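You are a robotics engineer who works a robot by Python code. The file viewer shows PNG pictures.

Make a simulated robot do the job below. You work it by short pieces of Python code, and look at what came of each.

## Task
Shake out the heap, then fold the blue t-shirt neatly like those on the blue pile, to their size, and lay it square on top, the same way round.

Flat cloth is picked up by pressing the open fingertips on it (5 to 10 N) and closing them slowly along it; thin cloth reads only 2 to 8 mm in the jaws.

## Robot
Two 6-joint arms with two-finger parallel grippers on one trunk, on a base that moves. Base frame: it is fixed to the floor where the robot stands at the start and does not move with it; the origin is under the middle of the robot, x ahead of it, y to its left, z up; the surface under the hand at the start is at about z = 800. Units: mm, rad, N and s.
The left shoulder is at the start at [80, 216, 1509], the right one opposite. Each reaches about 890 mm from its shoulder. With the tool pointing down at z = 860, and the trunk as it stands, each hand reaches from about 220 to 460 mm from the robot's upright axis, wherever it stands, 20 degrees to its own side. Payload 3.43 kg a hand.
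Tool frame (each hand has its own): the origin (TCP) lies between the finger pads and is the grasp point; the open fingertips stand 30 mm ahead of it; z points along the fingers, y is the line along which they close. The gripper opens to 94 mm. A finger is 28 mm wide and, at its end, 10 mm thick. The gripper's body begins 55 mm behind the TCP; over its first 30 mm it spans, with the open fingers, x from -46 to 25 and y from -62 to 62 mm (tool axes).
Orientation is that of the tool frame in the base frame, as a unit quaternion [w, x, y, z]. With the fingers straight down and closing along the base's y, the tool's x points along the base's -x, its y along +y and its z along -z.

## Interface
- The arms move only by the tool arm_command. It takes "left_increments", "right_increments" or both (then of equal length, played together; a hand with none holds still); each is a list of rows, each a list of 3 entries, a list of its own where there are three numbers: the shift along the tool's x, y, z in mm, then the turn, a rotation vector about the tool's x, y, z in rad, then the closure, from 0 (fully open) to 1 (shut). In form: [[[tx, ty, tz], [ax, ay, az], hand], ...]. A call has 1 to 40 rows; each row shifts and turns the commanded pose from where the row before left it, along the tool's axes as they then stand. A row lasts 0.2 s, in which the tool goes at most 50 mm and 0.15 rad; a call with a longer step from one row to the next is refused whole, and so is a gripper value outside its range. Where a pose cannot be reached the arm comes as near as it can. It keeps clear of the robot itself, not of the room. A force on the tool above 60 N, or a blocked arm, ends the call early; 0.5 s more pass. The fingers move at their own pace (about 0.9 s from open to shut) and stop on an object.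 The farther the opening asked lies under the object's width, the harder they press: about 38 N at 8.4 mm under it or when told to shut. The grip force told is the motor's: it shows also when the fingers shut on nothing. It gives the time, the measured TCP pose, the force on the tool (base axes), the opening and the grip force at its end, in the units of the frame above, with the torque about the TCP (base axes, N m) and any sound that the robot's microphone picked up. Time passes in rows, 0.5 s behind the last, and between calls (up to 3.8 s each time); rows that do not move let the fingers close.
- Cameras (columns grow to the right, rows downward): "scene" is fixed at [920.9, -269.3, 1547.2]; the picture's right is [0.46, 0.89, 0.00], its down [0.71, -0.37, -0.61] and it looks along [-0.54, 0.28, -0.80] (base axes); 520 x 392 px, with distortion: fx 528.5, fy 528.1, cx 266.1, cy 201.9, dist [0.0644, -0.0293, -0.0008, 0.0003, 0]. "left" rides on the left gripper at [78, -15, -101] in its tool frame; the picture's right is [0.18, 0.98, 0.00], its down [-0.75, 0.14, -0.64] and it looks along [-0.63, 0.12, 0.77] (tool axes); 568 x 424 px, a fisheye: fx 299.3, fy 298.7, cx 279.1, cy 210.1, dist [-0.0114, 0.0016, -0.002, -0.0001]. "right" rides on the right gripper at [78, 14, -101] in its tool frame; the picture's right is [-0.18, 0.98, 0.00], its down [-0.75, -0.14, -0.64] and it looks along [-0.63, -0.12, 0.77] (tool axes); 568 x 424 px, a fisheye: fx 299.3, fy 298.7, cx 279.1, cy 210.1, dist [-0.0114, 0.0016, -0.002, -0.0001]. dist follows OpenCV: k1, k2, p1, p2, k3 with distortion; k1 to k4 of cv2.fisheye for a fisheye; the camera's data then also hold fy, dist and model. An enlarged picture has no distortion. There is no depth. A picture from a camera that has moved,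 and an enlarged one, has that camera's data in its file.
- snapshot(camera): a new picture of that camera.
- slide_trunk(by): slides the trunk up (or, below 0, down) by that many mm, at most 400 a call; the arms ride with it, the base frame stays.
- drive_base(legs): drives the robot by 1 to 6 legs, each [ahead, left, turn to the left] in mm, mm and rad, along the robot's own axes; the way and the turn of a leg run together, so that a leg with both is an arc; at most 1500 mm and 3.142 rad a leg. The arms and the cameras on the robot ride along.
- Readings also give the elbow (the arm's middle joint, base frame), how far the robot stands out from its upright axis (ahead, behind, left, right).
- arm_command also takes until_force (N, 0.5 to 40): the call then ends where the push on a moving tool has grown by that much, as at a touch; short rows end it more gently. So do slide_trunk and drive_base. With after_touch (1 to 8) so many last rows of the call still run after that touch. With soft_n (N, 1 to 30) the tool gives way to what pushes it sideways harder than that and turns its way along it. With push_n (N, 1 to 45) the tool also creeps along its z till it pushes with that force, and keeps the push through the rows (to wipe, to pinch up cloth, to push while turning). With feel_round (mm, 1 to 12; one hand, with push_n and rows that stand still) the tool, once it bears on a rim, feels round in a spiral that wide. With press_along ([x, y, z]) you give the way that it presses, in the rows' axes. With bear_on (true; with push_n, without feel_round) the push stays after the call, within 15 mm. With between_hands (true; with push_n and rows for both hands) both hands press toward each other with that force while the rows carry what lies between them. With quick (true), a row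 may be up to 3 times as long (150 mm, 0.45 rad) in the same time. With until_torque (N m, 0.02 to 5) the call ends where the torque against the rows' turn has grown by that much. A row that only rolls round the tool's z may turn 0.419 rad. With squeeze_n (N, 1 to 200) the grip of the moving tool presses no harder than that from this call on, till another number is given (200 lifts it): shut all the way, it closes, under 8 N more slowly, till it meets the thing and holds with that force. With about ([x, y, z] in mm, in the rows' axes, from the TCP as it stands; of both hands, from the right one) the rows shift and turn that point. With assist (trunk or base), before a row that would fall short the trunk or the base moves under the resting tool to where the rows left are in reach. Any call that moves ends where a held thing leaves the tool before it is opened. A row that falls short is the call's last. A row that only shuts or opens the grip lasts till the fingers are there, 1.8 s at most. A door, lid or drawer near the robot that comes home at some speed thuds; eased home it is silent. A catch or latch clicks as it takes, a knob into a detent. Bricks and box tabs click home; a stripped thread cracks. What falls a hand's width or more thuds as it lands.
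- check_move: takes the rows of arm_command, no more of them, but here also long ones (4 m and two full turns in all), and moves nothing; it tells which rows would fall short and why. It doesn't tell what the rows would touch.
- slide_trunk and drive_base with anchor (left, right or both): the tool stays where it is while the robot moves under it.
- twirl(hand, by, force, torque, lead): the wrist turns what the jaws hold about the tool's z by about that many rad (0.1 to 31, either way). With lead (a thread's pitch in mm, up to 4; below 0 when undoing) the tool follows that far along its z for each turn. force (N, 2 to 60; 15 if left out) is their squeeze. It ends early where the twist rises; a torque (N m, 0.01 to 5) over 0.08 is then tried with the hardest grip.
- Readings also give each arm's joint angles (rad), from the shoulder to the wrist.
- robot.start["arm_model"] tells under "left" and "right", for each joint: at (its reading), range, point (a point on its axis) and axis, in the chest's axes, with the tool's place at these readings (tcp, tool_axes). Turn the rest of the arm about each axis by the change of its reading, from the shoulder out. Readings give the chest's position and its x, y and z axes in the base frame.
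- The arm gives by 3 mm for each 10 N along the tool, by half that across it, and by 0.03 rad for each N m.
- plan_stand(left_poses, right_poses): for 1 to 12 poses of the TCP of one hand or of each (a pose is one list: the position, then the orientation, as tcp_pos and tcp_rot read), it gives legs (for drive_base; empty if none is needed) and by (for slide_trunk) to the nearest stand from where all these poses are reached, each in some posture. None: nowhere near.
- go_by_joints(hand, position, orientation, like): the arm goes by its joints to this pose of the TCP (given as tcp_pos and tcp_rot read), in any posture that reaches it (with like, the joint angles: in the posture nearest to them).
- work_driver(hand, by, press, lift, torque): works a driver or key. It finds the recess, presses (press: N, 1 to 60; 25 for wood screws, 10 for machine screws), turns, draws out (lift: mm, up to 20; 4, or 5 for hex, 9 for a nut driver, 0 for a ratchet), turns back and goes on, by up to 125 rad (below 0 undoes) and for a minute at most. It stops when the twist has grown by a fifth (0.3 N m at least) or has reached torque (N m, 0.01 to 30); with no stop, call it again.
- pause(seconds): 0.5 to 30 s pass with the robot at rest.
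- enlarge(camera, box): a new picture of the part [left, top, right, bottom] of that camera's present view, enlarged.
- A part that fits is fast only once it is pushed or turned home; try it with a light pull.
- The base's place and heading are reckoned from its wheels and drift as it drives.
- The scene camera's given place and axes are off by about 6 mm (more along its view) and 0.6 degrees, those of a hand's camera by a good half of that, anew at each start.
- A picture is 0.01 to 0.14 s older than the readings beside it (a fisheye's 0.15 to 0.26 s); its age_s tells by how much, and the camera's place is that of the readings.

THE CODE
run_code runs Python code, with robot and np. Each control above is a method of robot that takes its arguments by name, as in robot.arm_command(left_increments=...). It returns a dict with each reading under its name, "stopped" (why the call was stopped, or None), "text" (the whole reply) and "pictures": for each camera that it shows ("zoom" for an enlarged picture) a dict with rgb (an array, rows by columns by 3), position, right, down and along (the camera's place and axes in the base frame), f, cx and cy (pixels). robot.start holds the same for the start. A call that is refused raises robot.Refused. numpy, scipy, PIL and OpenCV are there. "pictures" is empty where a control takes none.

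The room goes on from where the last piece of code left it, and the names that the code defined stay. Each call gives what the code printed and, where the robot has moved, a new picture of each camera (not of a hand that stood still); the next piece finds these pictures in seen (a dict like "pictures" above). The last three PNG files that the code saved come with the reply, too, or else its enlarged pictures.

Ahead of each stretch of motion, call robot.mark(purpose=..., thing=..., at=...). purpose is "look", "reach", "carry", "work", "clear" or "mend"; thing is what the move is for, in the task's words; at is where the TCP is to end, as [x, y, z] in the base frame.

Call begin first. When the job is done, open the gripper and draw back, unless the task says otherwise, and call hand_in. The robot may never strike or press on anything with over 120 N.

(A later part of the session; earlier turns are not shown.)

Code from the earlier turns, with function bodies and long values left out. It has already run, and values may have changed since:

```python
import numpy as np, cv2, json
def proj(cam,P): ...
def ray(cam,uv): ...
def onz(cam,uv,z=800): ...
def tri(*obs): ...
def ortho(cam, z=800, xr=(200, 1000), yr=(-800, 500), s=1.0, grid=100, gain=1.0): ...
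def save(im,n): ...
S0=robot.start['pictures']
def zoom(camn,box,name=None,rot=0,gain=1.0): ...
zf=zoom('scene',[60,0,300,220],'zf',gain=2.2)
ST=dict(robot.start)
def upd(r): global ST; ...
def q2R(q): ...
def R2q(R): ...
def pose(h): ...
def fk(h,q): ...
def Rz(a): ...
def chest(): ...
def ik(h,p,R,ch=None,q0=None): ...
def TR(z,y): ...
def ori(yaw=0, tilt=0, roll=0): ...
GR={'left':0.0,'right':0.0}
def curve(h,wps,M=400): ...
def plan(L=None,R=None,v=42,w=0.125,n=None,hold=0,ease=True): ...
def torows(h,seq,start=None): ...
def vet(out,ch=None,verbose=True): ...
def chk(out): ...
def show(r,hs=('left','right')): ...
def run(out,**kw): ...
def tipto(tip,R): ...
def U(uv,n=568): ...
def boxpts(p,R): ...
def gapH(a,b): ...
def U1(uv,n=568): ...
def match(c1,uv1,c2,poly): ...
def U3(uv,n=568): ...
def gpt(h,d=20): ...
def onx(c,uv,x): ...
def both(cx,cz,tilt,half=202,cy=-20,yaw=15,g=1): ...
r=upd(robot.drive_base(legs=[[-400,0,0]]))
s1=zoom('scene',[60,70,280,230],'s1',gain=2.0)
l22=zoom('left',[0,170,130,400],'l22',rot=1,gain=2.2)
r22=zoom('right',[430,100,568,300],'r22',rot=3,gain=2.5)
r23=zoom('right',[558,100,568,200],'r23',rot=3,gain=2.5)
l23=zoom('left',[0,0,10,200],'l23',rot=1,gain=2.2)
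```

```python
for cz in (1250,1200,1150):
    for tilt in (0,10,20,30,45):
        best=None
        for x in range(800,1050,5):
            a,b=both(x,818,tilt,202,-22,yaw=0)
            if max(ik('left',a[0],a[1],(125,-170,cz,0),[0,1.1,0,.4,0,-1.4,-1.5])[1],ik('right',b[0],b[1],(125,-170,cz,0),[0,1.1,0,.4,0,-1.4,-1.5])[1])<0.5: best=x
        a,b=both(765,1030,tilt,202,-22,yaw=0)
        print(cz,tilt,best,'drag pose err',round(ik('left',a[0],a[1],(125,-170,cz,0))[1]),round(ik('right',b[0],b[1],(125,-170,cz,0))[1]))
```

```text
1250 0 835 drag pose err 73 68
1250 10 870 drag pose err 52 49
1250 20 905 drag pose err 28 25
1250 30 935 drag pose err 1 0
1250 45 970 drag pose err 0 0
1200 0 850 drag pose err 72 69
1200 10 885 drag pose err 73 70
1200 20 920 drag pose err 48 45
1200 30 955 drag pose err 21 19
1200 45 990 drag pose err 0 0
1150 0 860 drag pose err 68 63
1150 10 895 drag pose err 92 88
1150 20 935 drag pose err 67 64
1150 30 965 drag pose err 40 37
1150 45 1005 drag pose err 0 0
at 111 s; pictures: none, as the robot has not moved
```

```python
r=upd(robot.slide_trunk(by=-305)); show(r); print(ST['chest position'],ST['robot x, y, heading'])
a,b=both(232,1035,48,203,150,yaw=0)
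o=plan(L=[a],R=[b]); vet(o); c_=chk(o)
if 'every row' in c_['text']:
    r=run(o); print(ST['chest position'],ST['stands out'])
```

```text
stopped: None clock 119.4
  left [205.6, 191.5, 1254.5] F [-0.2, -1.9, -0.4] gap 6.8 grip 37.6
  right [210.5, -222.8, 1254.9] F [-0.4, -0.2, 0.5] gap 2.5 grip 37.8
[-397.7, -1.6, 1204.1] [-398.8, -2.1, 0.01]
left rows 10 ik err 0.0 dq 0.05 elbow zmin 921 q [ 0.33  0.58  0.    2.08  0.26 -1.84 -1.73] elbow [-105.  292.  921.]
right rows 10 ik err 0.0 dq 0.12 elbow zmin 923 q [-0.4   0.59  0.    2.06 -0.31 -1.84 -1.38] elbow [-103. -125.  923.]
check: every row is in reach
stopped: None clock 124.1
  left [222.6, 352.9, 1045.3] F [-0.9, -1.1, -0.6] gap 6.8 grip 38.1
  right [223.8, -52.6, 1045.4] F [-1.0, 1.8, 1.7] gap 2.5 grip 38.1
[-397.1, -1.4, 1204.1] [660.0, 370.0, 450.0, 310.0]
at 124 s; pictures: scene, right, left
```

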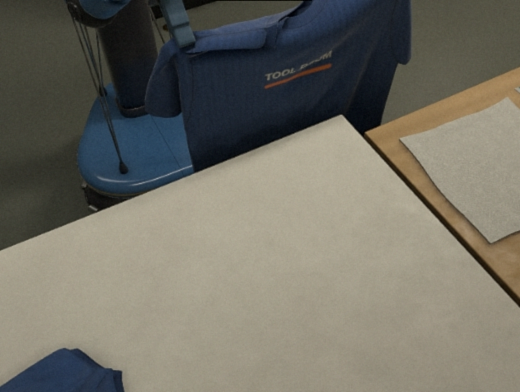

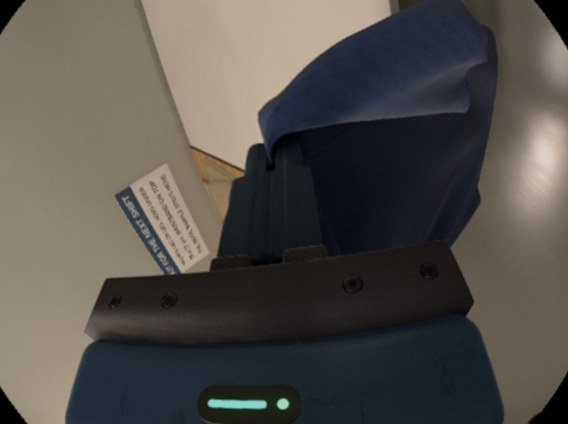

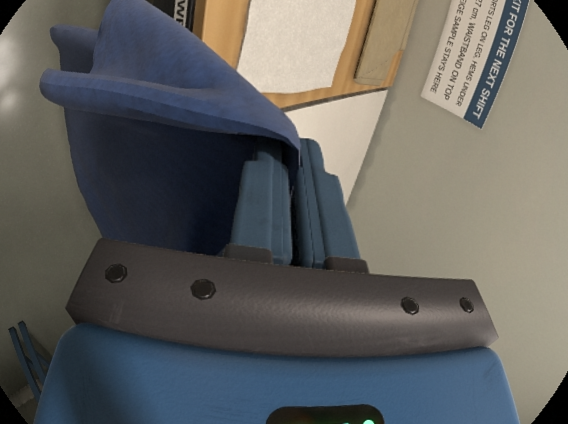

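```python
s2=zoom('scene',[50,0,230,180],'s2',gain=2.4)
def ony(c,uv,y):
    d=ray(c,uv); return c['position']+d*(y-c['position'][1])/d[1]
r24=zoom('right',[480,0,568,424],'r24',rot=3,gain=2.2)
l24=zoom('left',[0,0,90,424],'l24',rot=1,gain=2.0)
```

```text
at 126 s; pictures: s2.png, r24.png, l24.png
```

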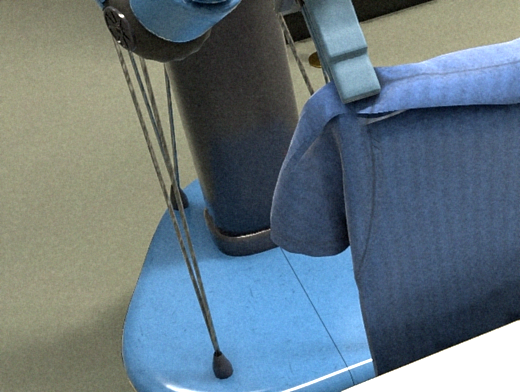

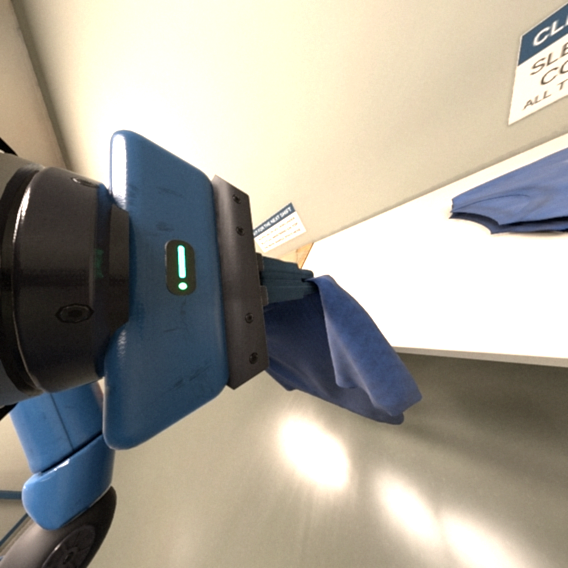

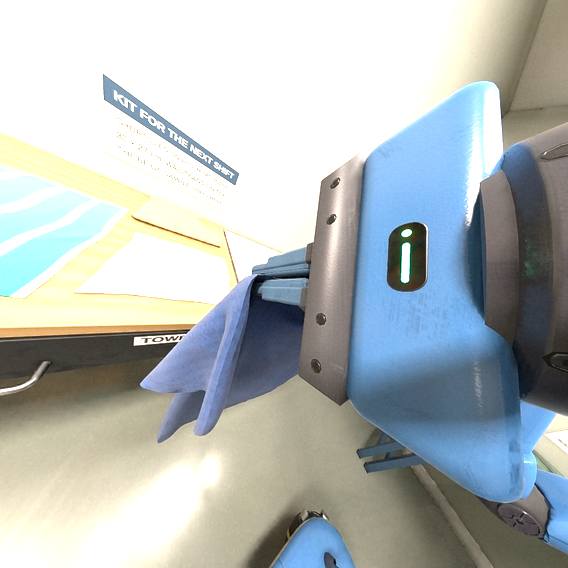

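```python
def plane(c,a,b,off):
    n=np.cross(ray(c,a),ray(c,b)); n/=np.linalg.norm(n); return n,n@(c['position']-np.array(off))
def line(p1,p2):
    for z in (200,500,800,1100):
        A=np.array([p1[0][:2],p2[0][:2]]); b=np.array([p1[1]-p1[0][2]*z,p2[1]-p2[0][2]*z]); print(z,np.round(np.linalg.solve(A,b)))
print('right front'); line(plane(zf,(100,0),(204,335),[0,0,0]),plane(s2,(118,48),(220,352),[-398,0,0]))
print('left front'); line(plane(zf,(370,0),(398,260),[0,0,0]),plane(s1,(327,40),(355,182),[-398,0,0]))
print('left front b'); line(plane(zf,(285,0),(366,272),[0,0,0]),plane(s1,(303,50),(355,182),[-398,0,0]))
print('wheel',[np.round(onz(l24,U1(uv),z)-[-398,0,0]) for uv,z in [((305,512),100),((318,520),200),((350,560),200),((275,565),200)]])
print('wheel',[np.round(onz(s1,uv,z)-[-398,0,0]) for uv,z in [((78,335),100),((52,282),100),((465,186),100)]])
```

```text
right front
200 [ 373. -180.]
500 [ 281. -174.]
800 [ 188. -168.]
1100 [  96. -163.]
left front
200 [189. 121.]
500 [161. 113.]
800 [133. 105.]
1100 [104.  96.]
left front b
200 [ 73. 150.]
500 [131.  88.]
800 [188.  26.]
1100 [245. -36.]
wheel [array([ 195., -243.,  100.]), array([ 184., -228.,  200.]), array([  48., -320.,  200.]), array([213.,  -9., 200.])]
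wheel [array([  99., -295.,  100.]), array([ -13., -301.,  100.]), array([ 95., 327., 100.])]
at 126 s; pictures: none, as the robot has not moved
```

```python
r=upd(robot.drive_base(legs=[[25,-176,0],[505,0,0]])); show(r); print(ST['chest position'],ST['robot x, y, heading'],ST['stands out']); print(r['text'][:200])
```

```text
stopped: None clock 131.7
  left [750.3, 195.2, 1044.7] F [0.6, -2.7, 0.5] gap 6.8 grip 37.9
  right [756.6, -210.3, 1045.0] F [-0.3, 1.1, -0.7] gap 2.5 grip 38.0
[135.3, -167.7, 1204.1] [133.6, -168.7, 0.025] [660.0, 340.0, 450.0, 340.0]
clock: 131.7
left_tcp_pos: [750.3, 195.2, 1044.7]
left_tcp_rot: [0.284, 0.641, 0.652, 0.29]
left_force: [0.6, -2.7, 0.5]
left_moment: [0.08, -0.1, -0.01]
left_finger_gap: 6.8
left_grip_force: 37.9
lef
at 132 s; pictures: scene, right, left
```

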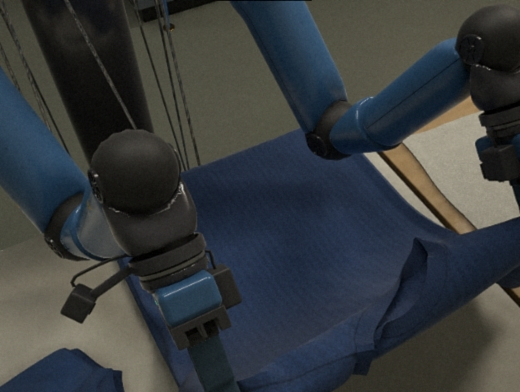

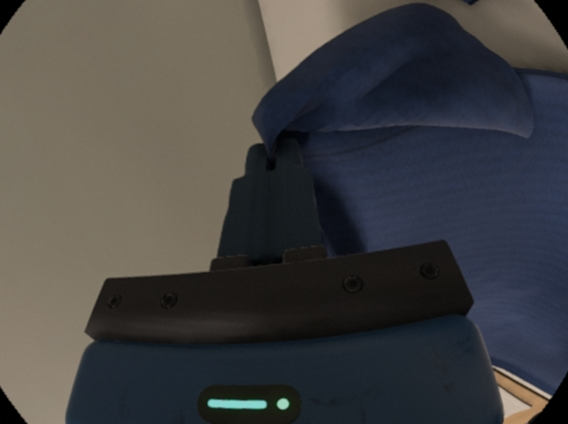

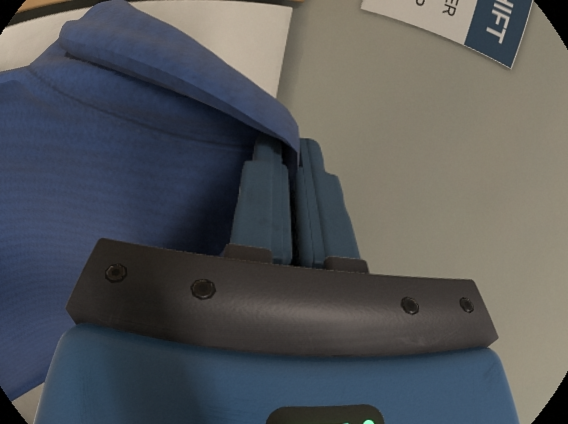

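```python
save(ortho(seen['scene'],z=803,xr=(200,900),yr=(-500,400),s=1.0,gain=1.6),'p1')
r24=zoom('right',[238,0,568,330],'r24',rot=3,gain=2.2)
l24=zoom('left',[0,0,330,330],'l24',rot=1,gain=1.9)
for h in('left','right'):
    p,R=pose(h); print(h,proj(seen['scene'],[p-205*R[:,2],p+78*R[:,0]+(14 if h=='right' else -15)*R[:,1]-101*R[:,2],ST[h+'_elbow']]))
```

```text
left [[503.04266818  41.94372218]
 [569.05294044 109.61339011]
 [341.63700467 129.96654405]]
right [[160.00397976 175.52664075]
 [120.3569198  314.13927607]
 [ 95.54029507 228.81274642]]
at 138 s; pictures: p1.png, r24.png, l24.png
```

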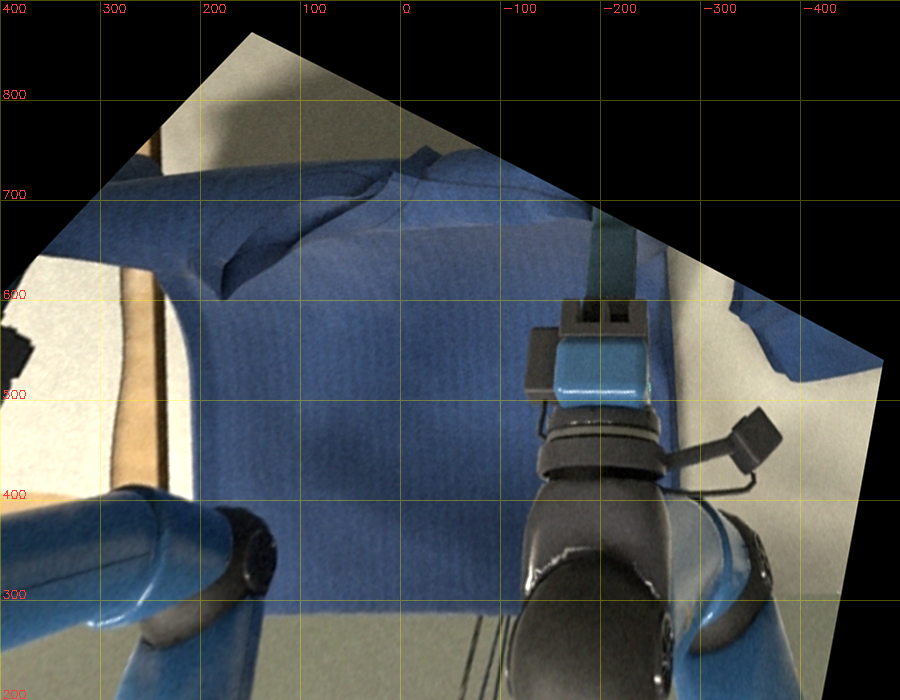

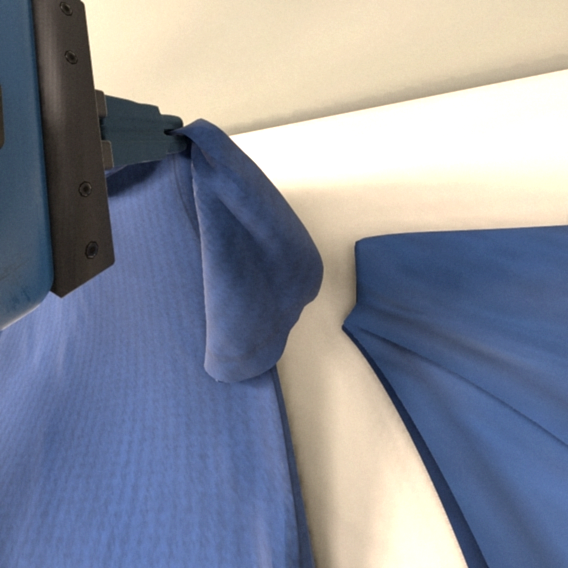

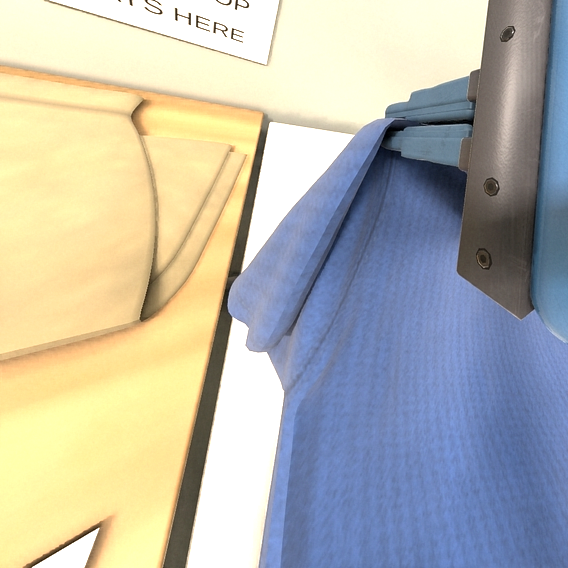

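```python
w1=both(850,950,42,203,0,yaw=-3); w2=both(915,862,31,203,6,yaw=-8); w3=both(940,826,26,203,8,yaw=-10)
o=plan(L=[w[0] for w in(w1,w2,w3)],R=[w[1] for w in(w1,w2,w3)],v=28); vet(o); c_=chk(o)
if 'every row' in c_['text']:
    r=run(o); print(ST['chest position'])
    r25=zoom('right',[238,0,568,330],'r25',rot=3,gain=2.2)
    l25=zoom('left',[0,0,330,330],'l25',rot=1,gain=1.9)
```

```text
left rows 14 ik err 0.0 dq 0.20 elbow zmin 921 q [ 0.2   1.03  0.    0.58  0.02 -1.16 -1.62] elbow [ 532.  123. 1051.]
right rows 14 ik err 0.0 dq 0.22 elbow zmin 924 q [-0.29  1.09  0.    0.47 -0.23 -1.16 -1.03] elbow [ 541. -276. 1069.]
check: every row is in reach
stopped: None clock 146.7
  left [931.0, 209.4, 843.8] F [-1.0, -0.6, -0.2] gap 6.8 grip 37.9
  right [930.7, -192.7, 845.0] F [-1.1, 0.5, 1.2] gap 2.5 grip 37.8
[133.8, -167.8, 1204.1]
at 149 s; pictures: scene, right, left, r25.png, l25.png
```

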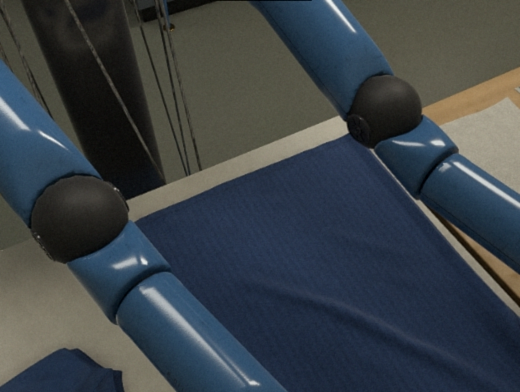

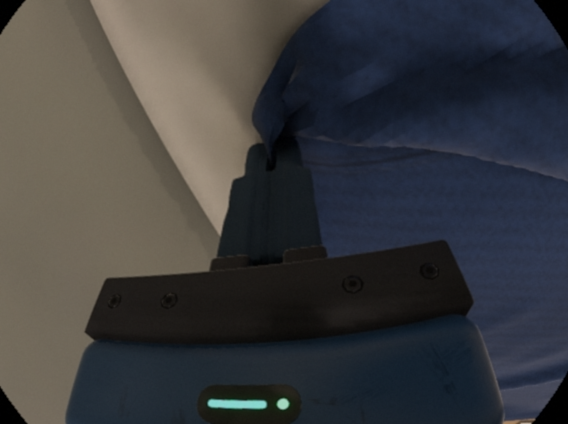

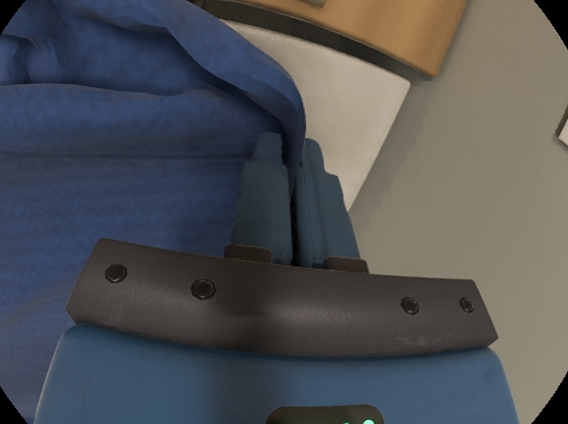

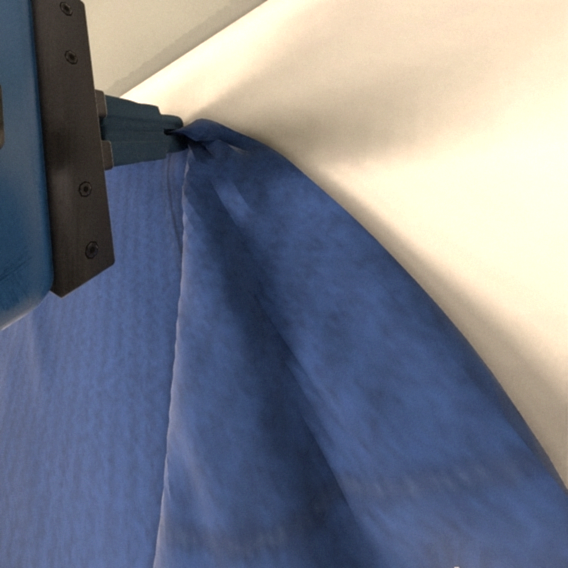

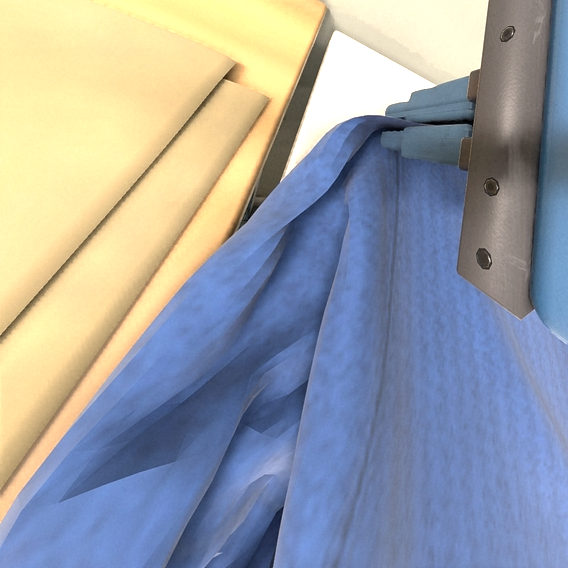

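```python
w0=both(941,824,27,203,8,yaw=-10,g=0.68); w1=both(968,834,42,203,8,yaw=-10,g=0.62); w2=both(965,885,45,215,8,yaw=-8,g=0.55); w3=both(800,1090,45,260,8,yaw=0,g=0.2)
o=plan(L=[w[0] for w in(w0,w1,w2,w3)],R=[w[1] for w in(w0,w1,w2,w3)],v=36)
for h in o:
    p,R=pose(h); o[h]=[(p,R,0.7)]*3+[(a,b,min(0.7,g)) for a,b,g in o[h]]
vet(o); c_=chk(o)
if 'every row' in c_['text']:
    robot.mark(purpose='clear',thing='blue t-shirt (laid flat)',at=w3[0][0].tolist())
    r=run(o); print(ST['chest position'])
    for h in('left','right'):
        c=robot.snapshot(camera=h)['pictures'][h]; globals()['V'+h]=c
        save(ortho(c,z=806,xr=(550,1100),yr=(-450,400),s=1.2,grid=50,gain=1.5),'o_'+h)
```

```text
left rows 18 ik err 0.0 dq 0.12 elbow zmin 991 q [ 0.44  0.84  0.    1.78  0.34 -1.88 -1.81] elbow [472. 183. 991.]
right rows 18 ik err 0.0 dq 0.20 elbow zmin 973 q [-0.27  0.78  0.    1.95 -0.23 -1.96 -1.44] elbow [ 487. -299.  973.]
check: every row is in reach
stopped: None clock 158.4
  left [785.8, 269.3, 1104.0] F [1.4, -0.6, -0.6] gap 75.3 grip 0.1
  right [785.6, -251.9, 1104.6] F [2.0, -0.3, 0.1] gap 74.7 grip 0.1
[133.9, -167.7, 1204.1]
at 159 s; pictures: scene, right, left, o_left.png, o_right.png
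```

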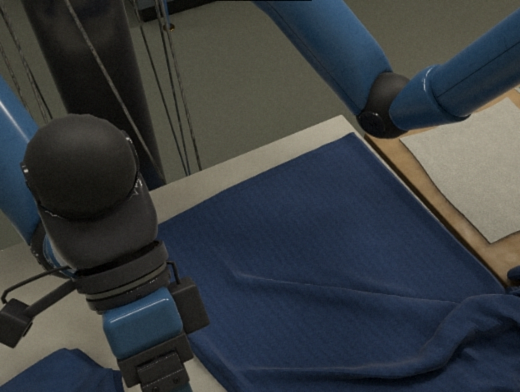

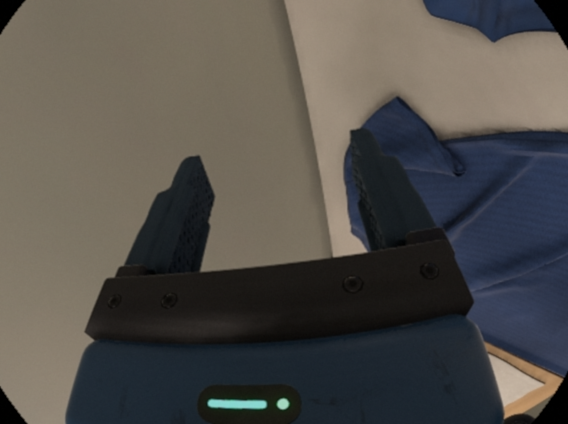

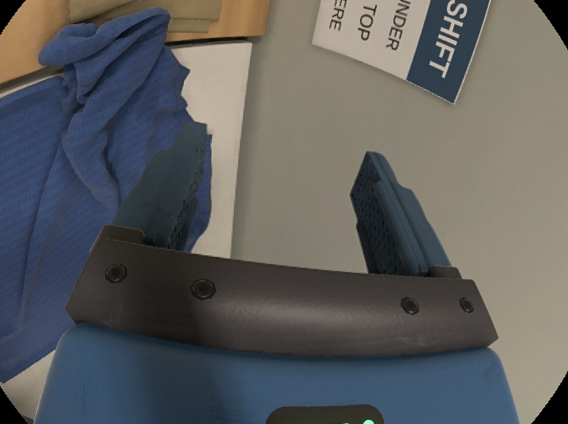

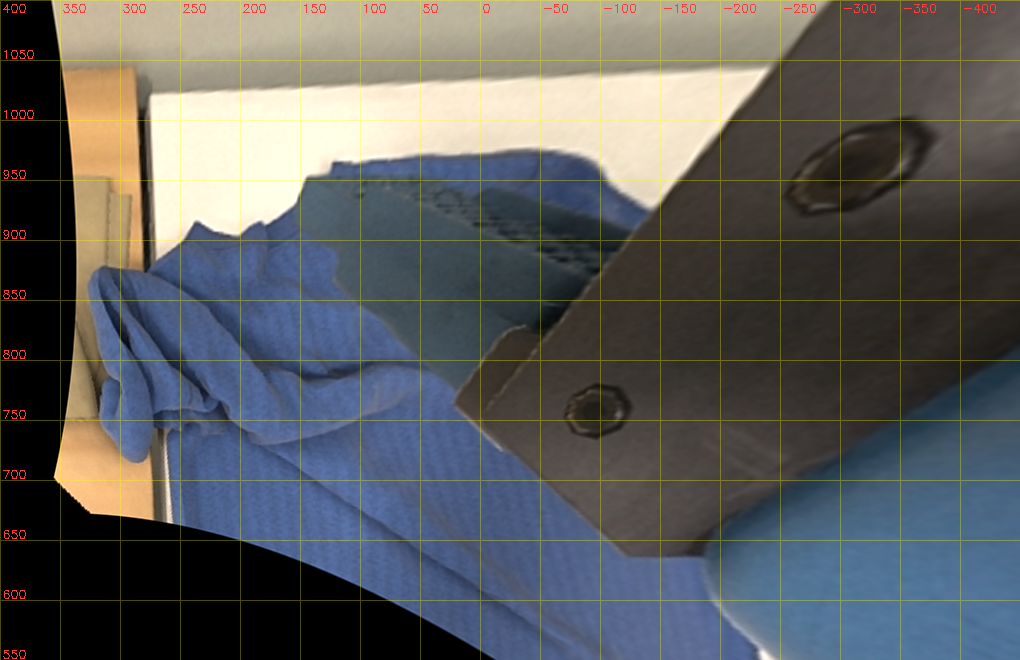

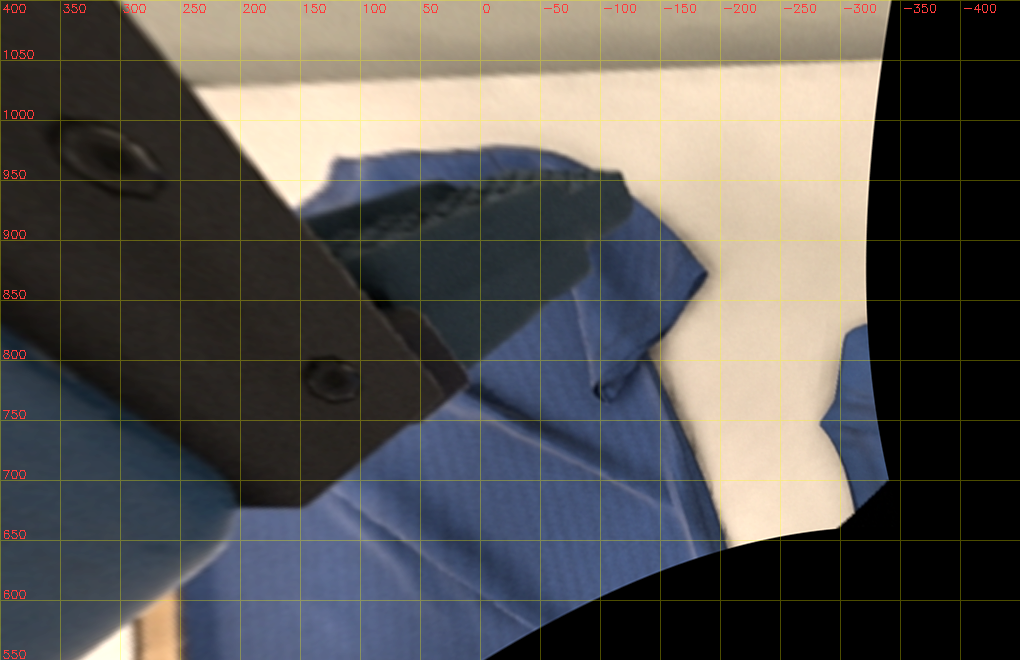

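```python
l26=zoom('left',[20,0,240,220],'l26',rot=1,gain=1.7)
r26=zoom('right',[320,80,500,260],'r26',rot=3,gain=2.0)
save(ortho(robot.snapshot(camera='scene')['pictures']['scene'],z=803,xr=(250,900),yr=(-450,400),s=1.2,grid=50,gain=1.7),'p1')
```

```text
at 159 s; pictures: l26.png, r26.png, p1.png
```

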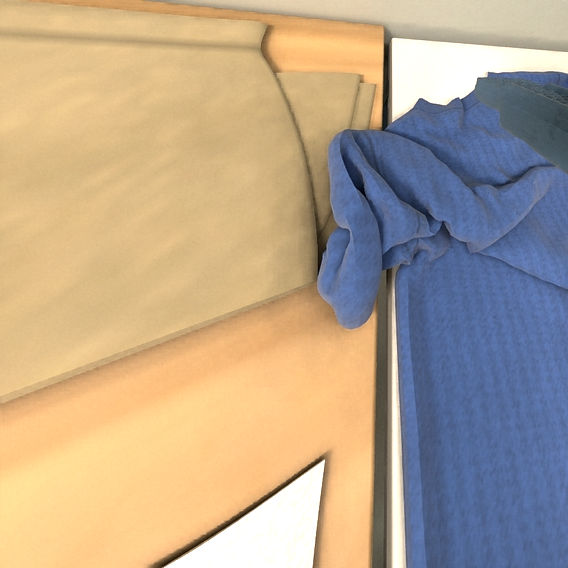

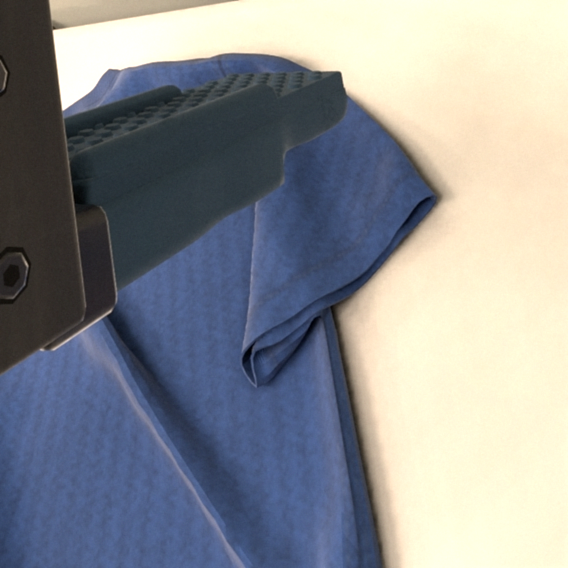

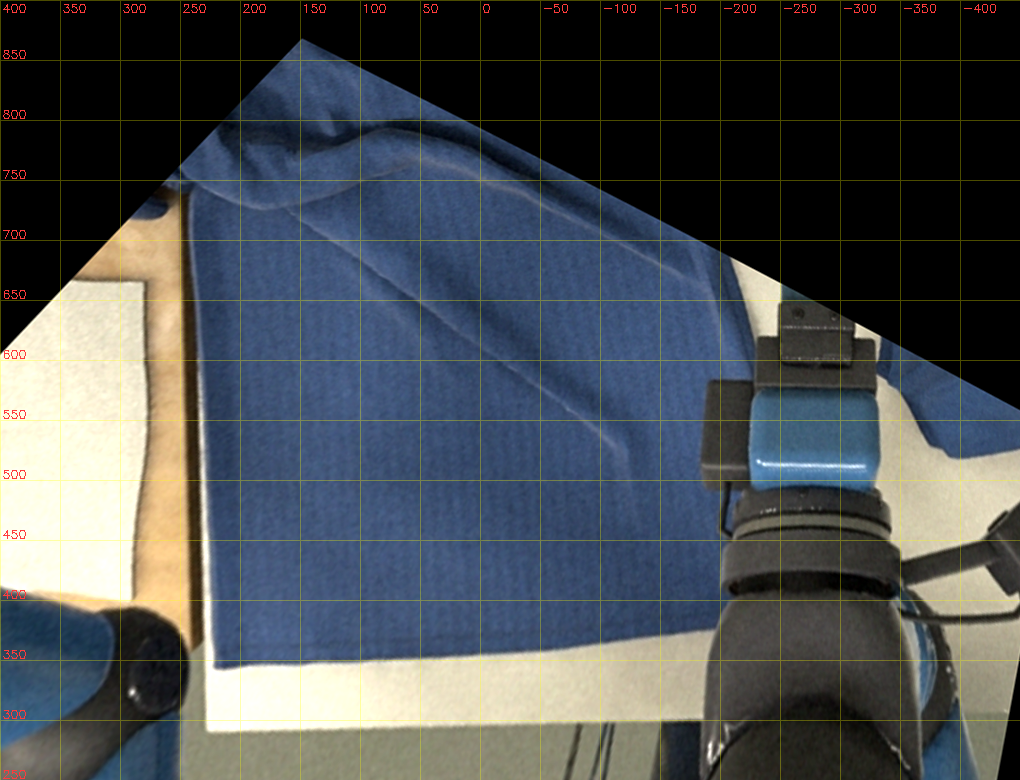

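```python
for uv in [(437,200),(385,255),(335,298),(245,355),(256,205),(220,57),(110,70),(380,120),(333,312),(380,560)]:
    print(uv,np.round(onz(r26,U3(uv),805)))
l27=zoom('left',[35,0,195,130],'l27',rot=1,gain=1.9)
r27=zoom('right',[375,85,475,185],'r27',rot=3,gain=2.2)
```

```text
(437, 200) [ 871. -190.  805.]
(385, 255) [ 838. -165.  805.]
(335, 298) [ 812. -140.  805.]
(245, 355) [775. -94. 805.]
(256, 205) [858. -77. 805.]
(220, 57) [976.  -6. 805.]
(110, 70) [968. 119. 805.]
(380, 120) [ 920. -150.  805.]
(333, 312) [ 806. -141.  805.]
(380, 560) [ 718. -179.  805.]
at 159 s; pictures: l27.png, r27.png
```

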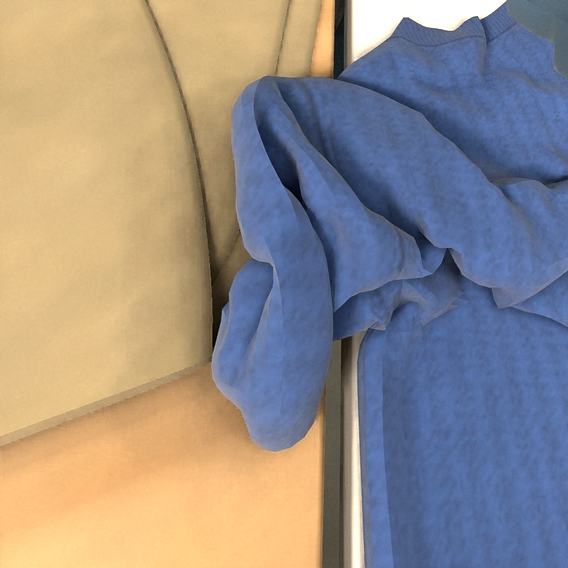

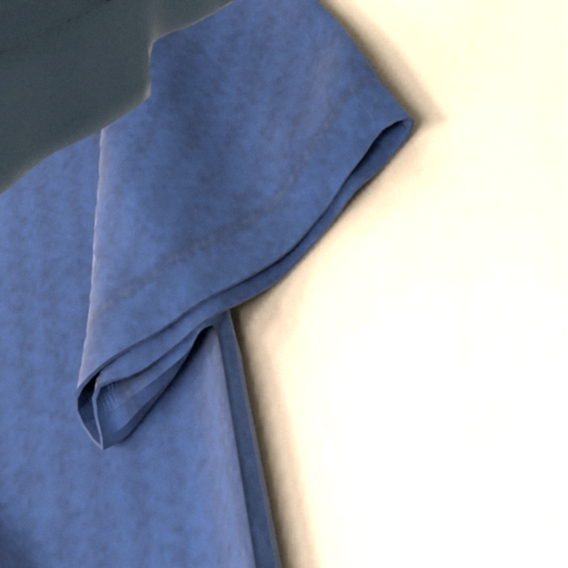

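```python
Rp=ori(-40.5,17)
tipP=np.array([862,-165,800.])
above=tipto(tipP+[0,0,22],Rp)
o=plan(R=[([815,-215,1010],ori(-20,36,-45),0.3),(above+[0,0,45],Rp,0.3),(above,Rp,0.3)]); vet(o); c_=chk(o); print(ik('right',tipto(tipP,Rp),Rp)[:2])
if 'every row' in c_['text']:
    robot.mark(purpose='mend',thing='blue t-shirt (right sleeve, to draw the top straight)',at=tipto(tipP,Rp).tolist())
    r=run(o)
    r28=zoom('right',[150,20,410,270],'r28',rot=2,gain=1.8)
```

```text
right rows 24 ik err 0.0 dq 0.13 elbow zmin 965 q [-0.39  1.01  0.    0.69 -0.27 -1.57  1.11] elbow [ 517. -250. 1043.]
check: every row is in reach
(array([-0.39162783,  1.01269084,  0.        ,  0.61411339, -0.2672472 ,
       -1.49787775,  1.12477252]), 2.594995547609825e-13)
stopped: None clock 164.0
  right [855.3, -160.0, 849.6] F [0.7, 1.3, 0.6] gap 64.8 grip 0.0
at 164 s; pictures: scene, right, r28.png
```

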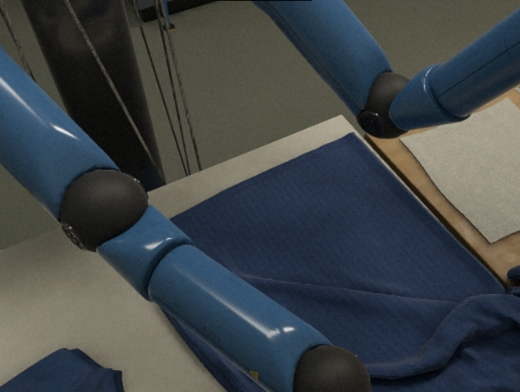

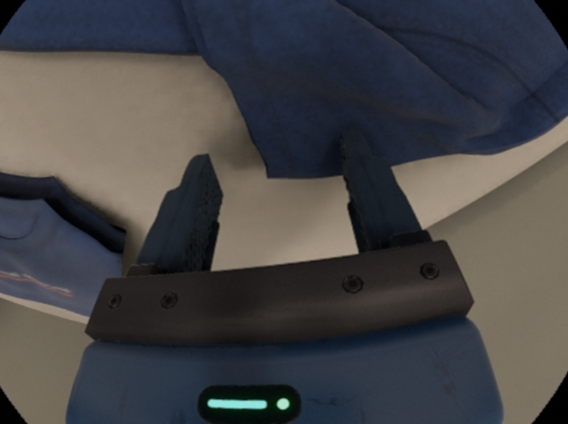

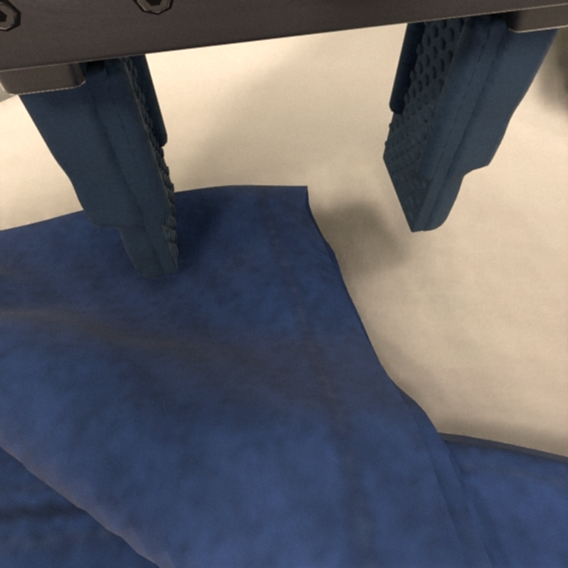

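```python
def touch(h,depth=30,f=6,step=5):
    hs=[h] if isinstance(h,str) else h
    o={}
    for k in hs:
        p,R=pose(k); o[k]=[(p-[0,0,step*i],R,GR[k]) for i in range(1,int(depth/step)+1)]
    return run(o,until_force=f)
def pinch(h,n=8,f=7):
    hs=[h] if isinstance(h,str) else h
    o={}
    for k in hs:
        p,R=pose(k); o[k]=[(p,R,g) for g in list(np.linspace(GR[k],1,n+1)[1:])+[1,1,1]]
    return run(o,push_n=f)
r=touch('right'); p,R=pose('right'); print('tip',p+30*R[:,2])
r=pinch('right'); p,R=pose('right'); print('tip',p+30*R[:,2])
r29=zoom('right',[170,50,390,270],'r29',rot=2,gain=1.8)
```

```text
stopped: stopped in row 5 (right hand): the force on the tool changed by as much as was asked; the commanded pose now lies on the row's line, as far along as the tool got clock 165.5
  right [855.9, -159.5, 835.3] F [0.6, 0.5, 2.6] gap 64.8 grip 0.1
tip [ 862.70778081 -165.22484342  806.6489915 ]
stopped: None clock 169.6
  right [856.9, -160.5, 834.9] F [0.2, 2.6, 8.2] gap 3.7 grip 28.2
tip [ 863.67514719 -166.15085812  806.22657706]
at 170 s; pictures: scene, right, r29.png
```

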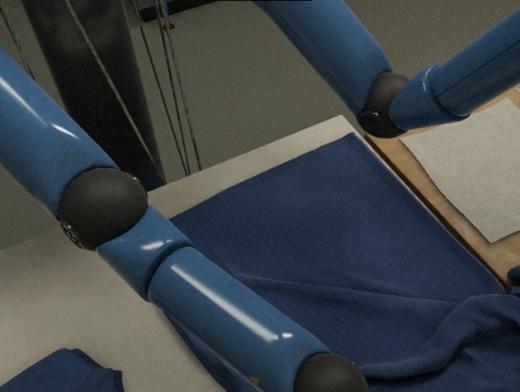

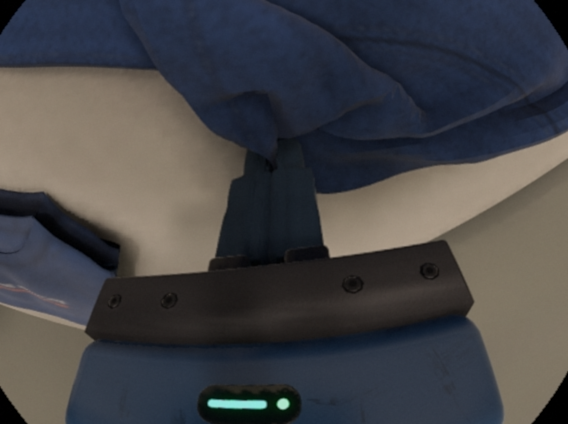

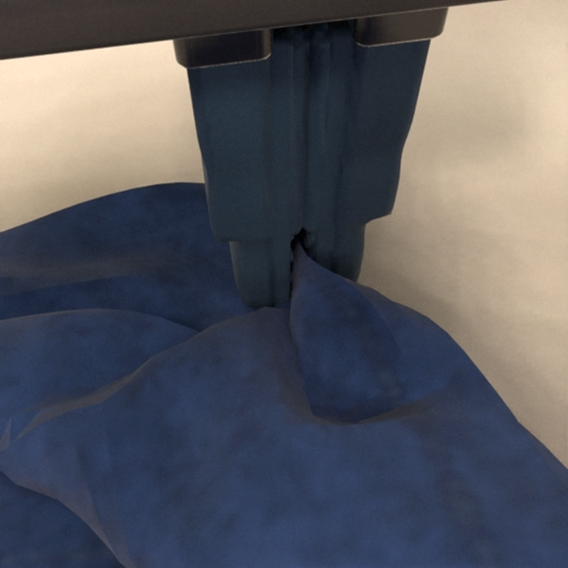

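```python
R1=ori(-30,19); R2=ori(-5,26)
o=plan(R=[(tipto([880,-195,835],R1),R1,1),(tipto([925,-300,860],ori(-12,24)),ori(-12,24),1),(tipto([940,-372,865],R2),R2,1)],v=26); vet(o); c_=chk(o)
if 'every row' in c_['text']:
    robot.mark(purpose='mend',thing='blue t-shirt (draw the shoulders straight)',at=tipto([940,-372,865],R2).tolist())
    r=run(o)
    l30=zoom('left',[20,0,240,220],'l30',rot=1,gain=1.7)
    Vl=robot.snapshot(camera='left')['pictures']['left']
    save(ortho(Vl,z=806,xr=(550,1100),yr=(-450,400),s=1.2,grid=50,gain=1.5),'o_left')
    r30=zoom('right',[200,0,568,330],'r30',rot=2,gain=1.8)
```

```text
right rows 13 ik err 0.0 dq 0.13 elbow zmin 1009 q [-0.01  0.9   0.    1.   -0.05 -1.45  0.11] elbow [ 525. -372. 1009.]
check: every row is in reach
stopped: None clock 172.6
  right [926.0, -371.5, 888.9] F [-0.5, 2.8, -1.3] gap 3.7 grip 27.6
at 173 s; pictures: scene, right, l30.png, o_left.png, r30.png
```

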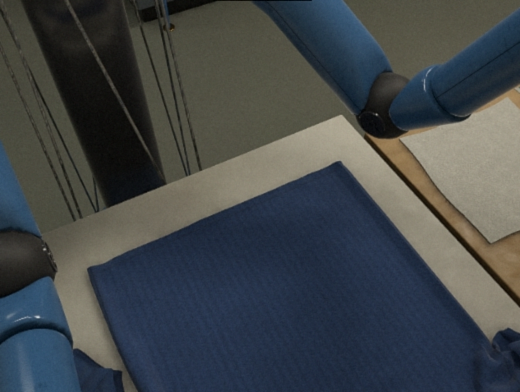

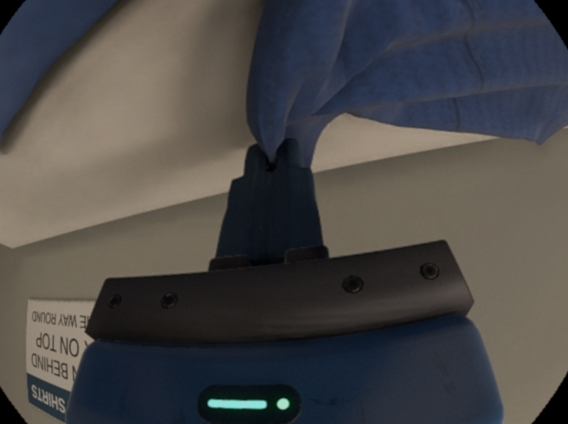

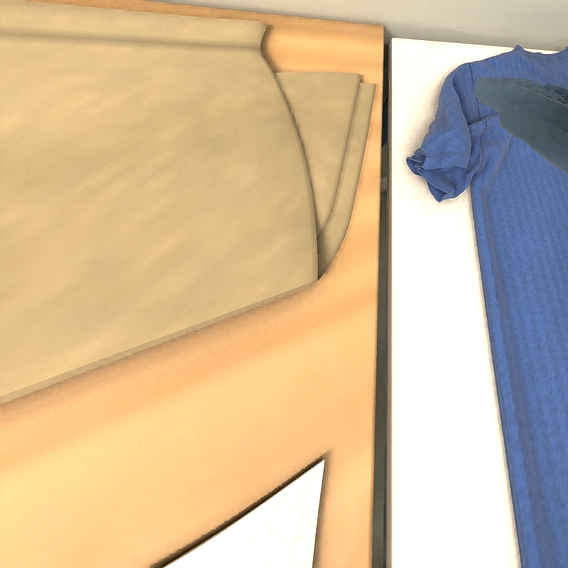

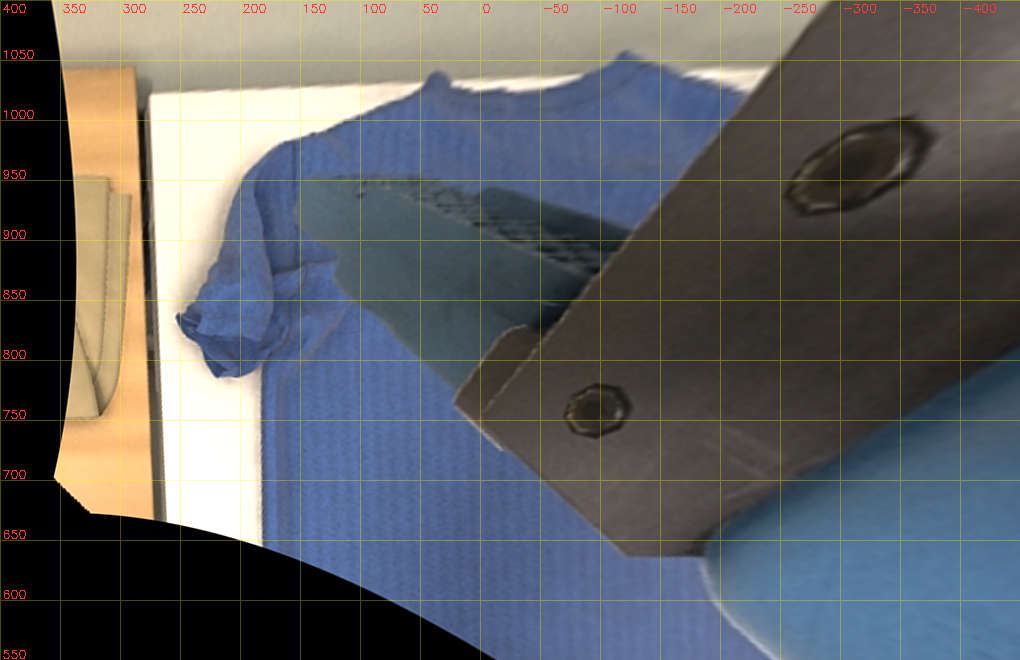

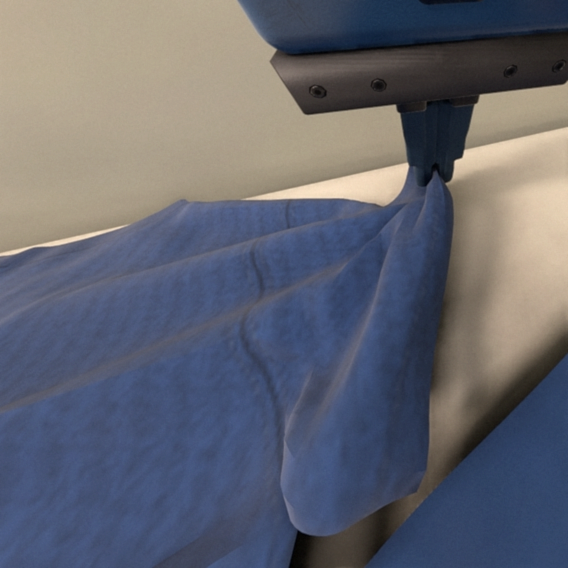

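```python
l31=zoom('left',[95,50,200,150],'l31',rot=1,gain=1.9)
sc=robot.snapshot(camera='scene')['pictures']['scene']
save(ortho(sc,z=803,xr=(250,900),yr=(-450,400),s=1.2,grid=50,gain=1.7),'p1')
s3=zoom('scene',[440,300,520,392],'s3',gain=2.6)
```

```text
at 173 s; pictures: l31.png, p1.png, s3.png
```

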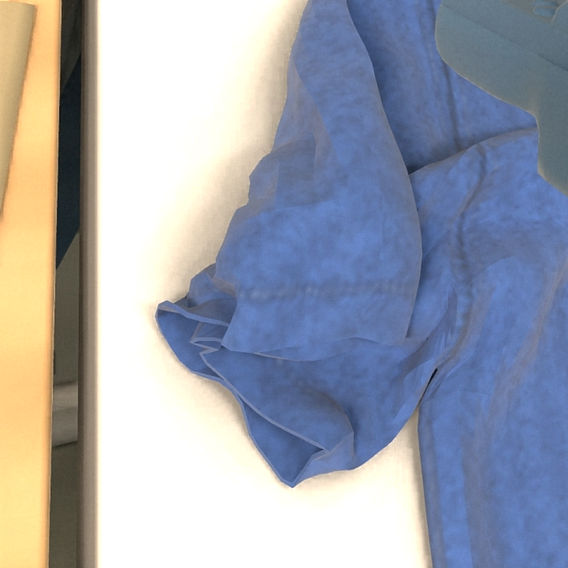

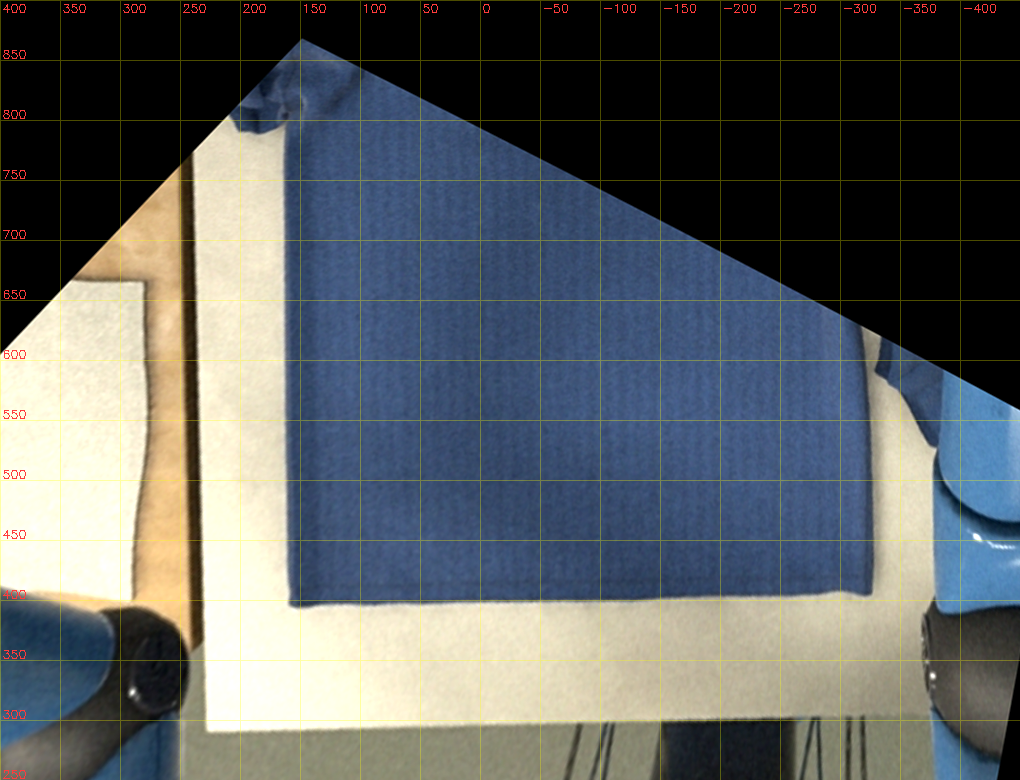

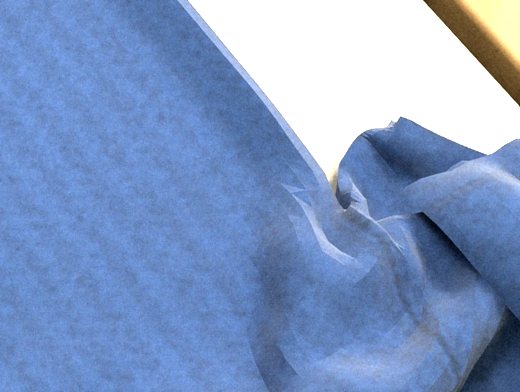

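```python
Rq=ori(15,15)
o=plan(L=[(tipto([835,215,885],Rq),Rq,0.35)]); vet(o); c_=chk(o)
if 'every row' in c_['text']:
    robot.mark(purpose='reach',thing='blue t-shirt (left sleeve)',at=[825,200,835])
    r=run(o)
    l32=zoom('left',[180,0,400,200],'l32',rot=2,gain=1.9)
    l33=zoom('left',[0,0,568,260],'l33',rot=2,gain=1.6)
```

```text
left rows 20 ik err 0.0 dq 0.11 elbow zmin 971 q [ 0.23  0.83  0.    1.25 -0.   -1.82  0.  ] elbow [491. 124. 988.]
check: every row is in reach
stopped: None clock 177.3
  left [828.1, 213.4, 914.1] F [0.5, -1.2, 1.5] gap 62.3 grip 0.2
at 177 s; pictures: scene, left, l32.png, l33.png
```

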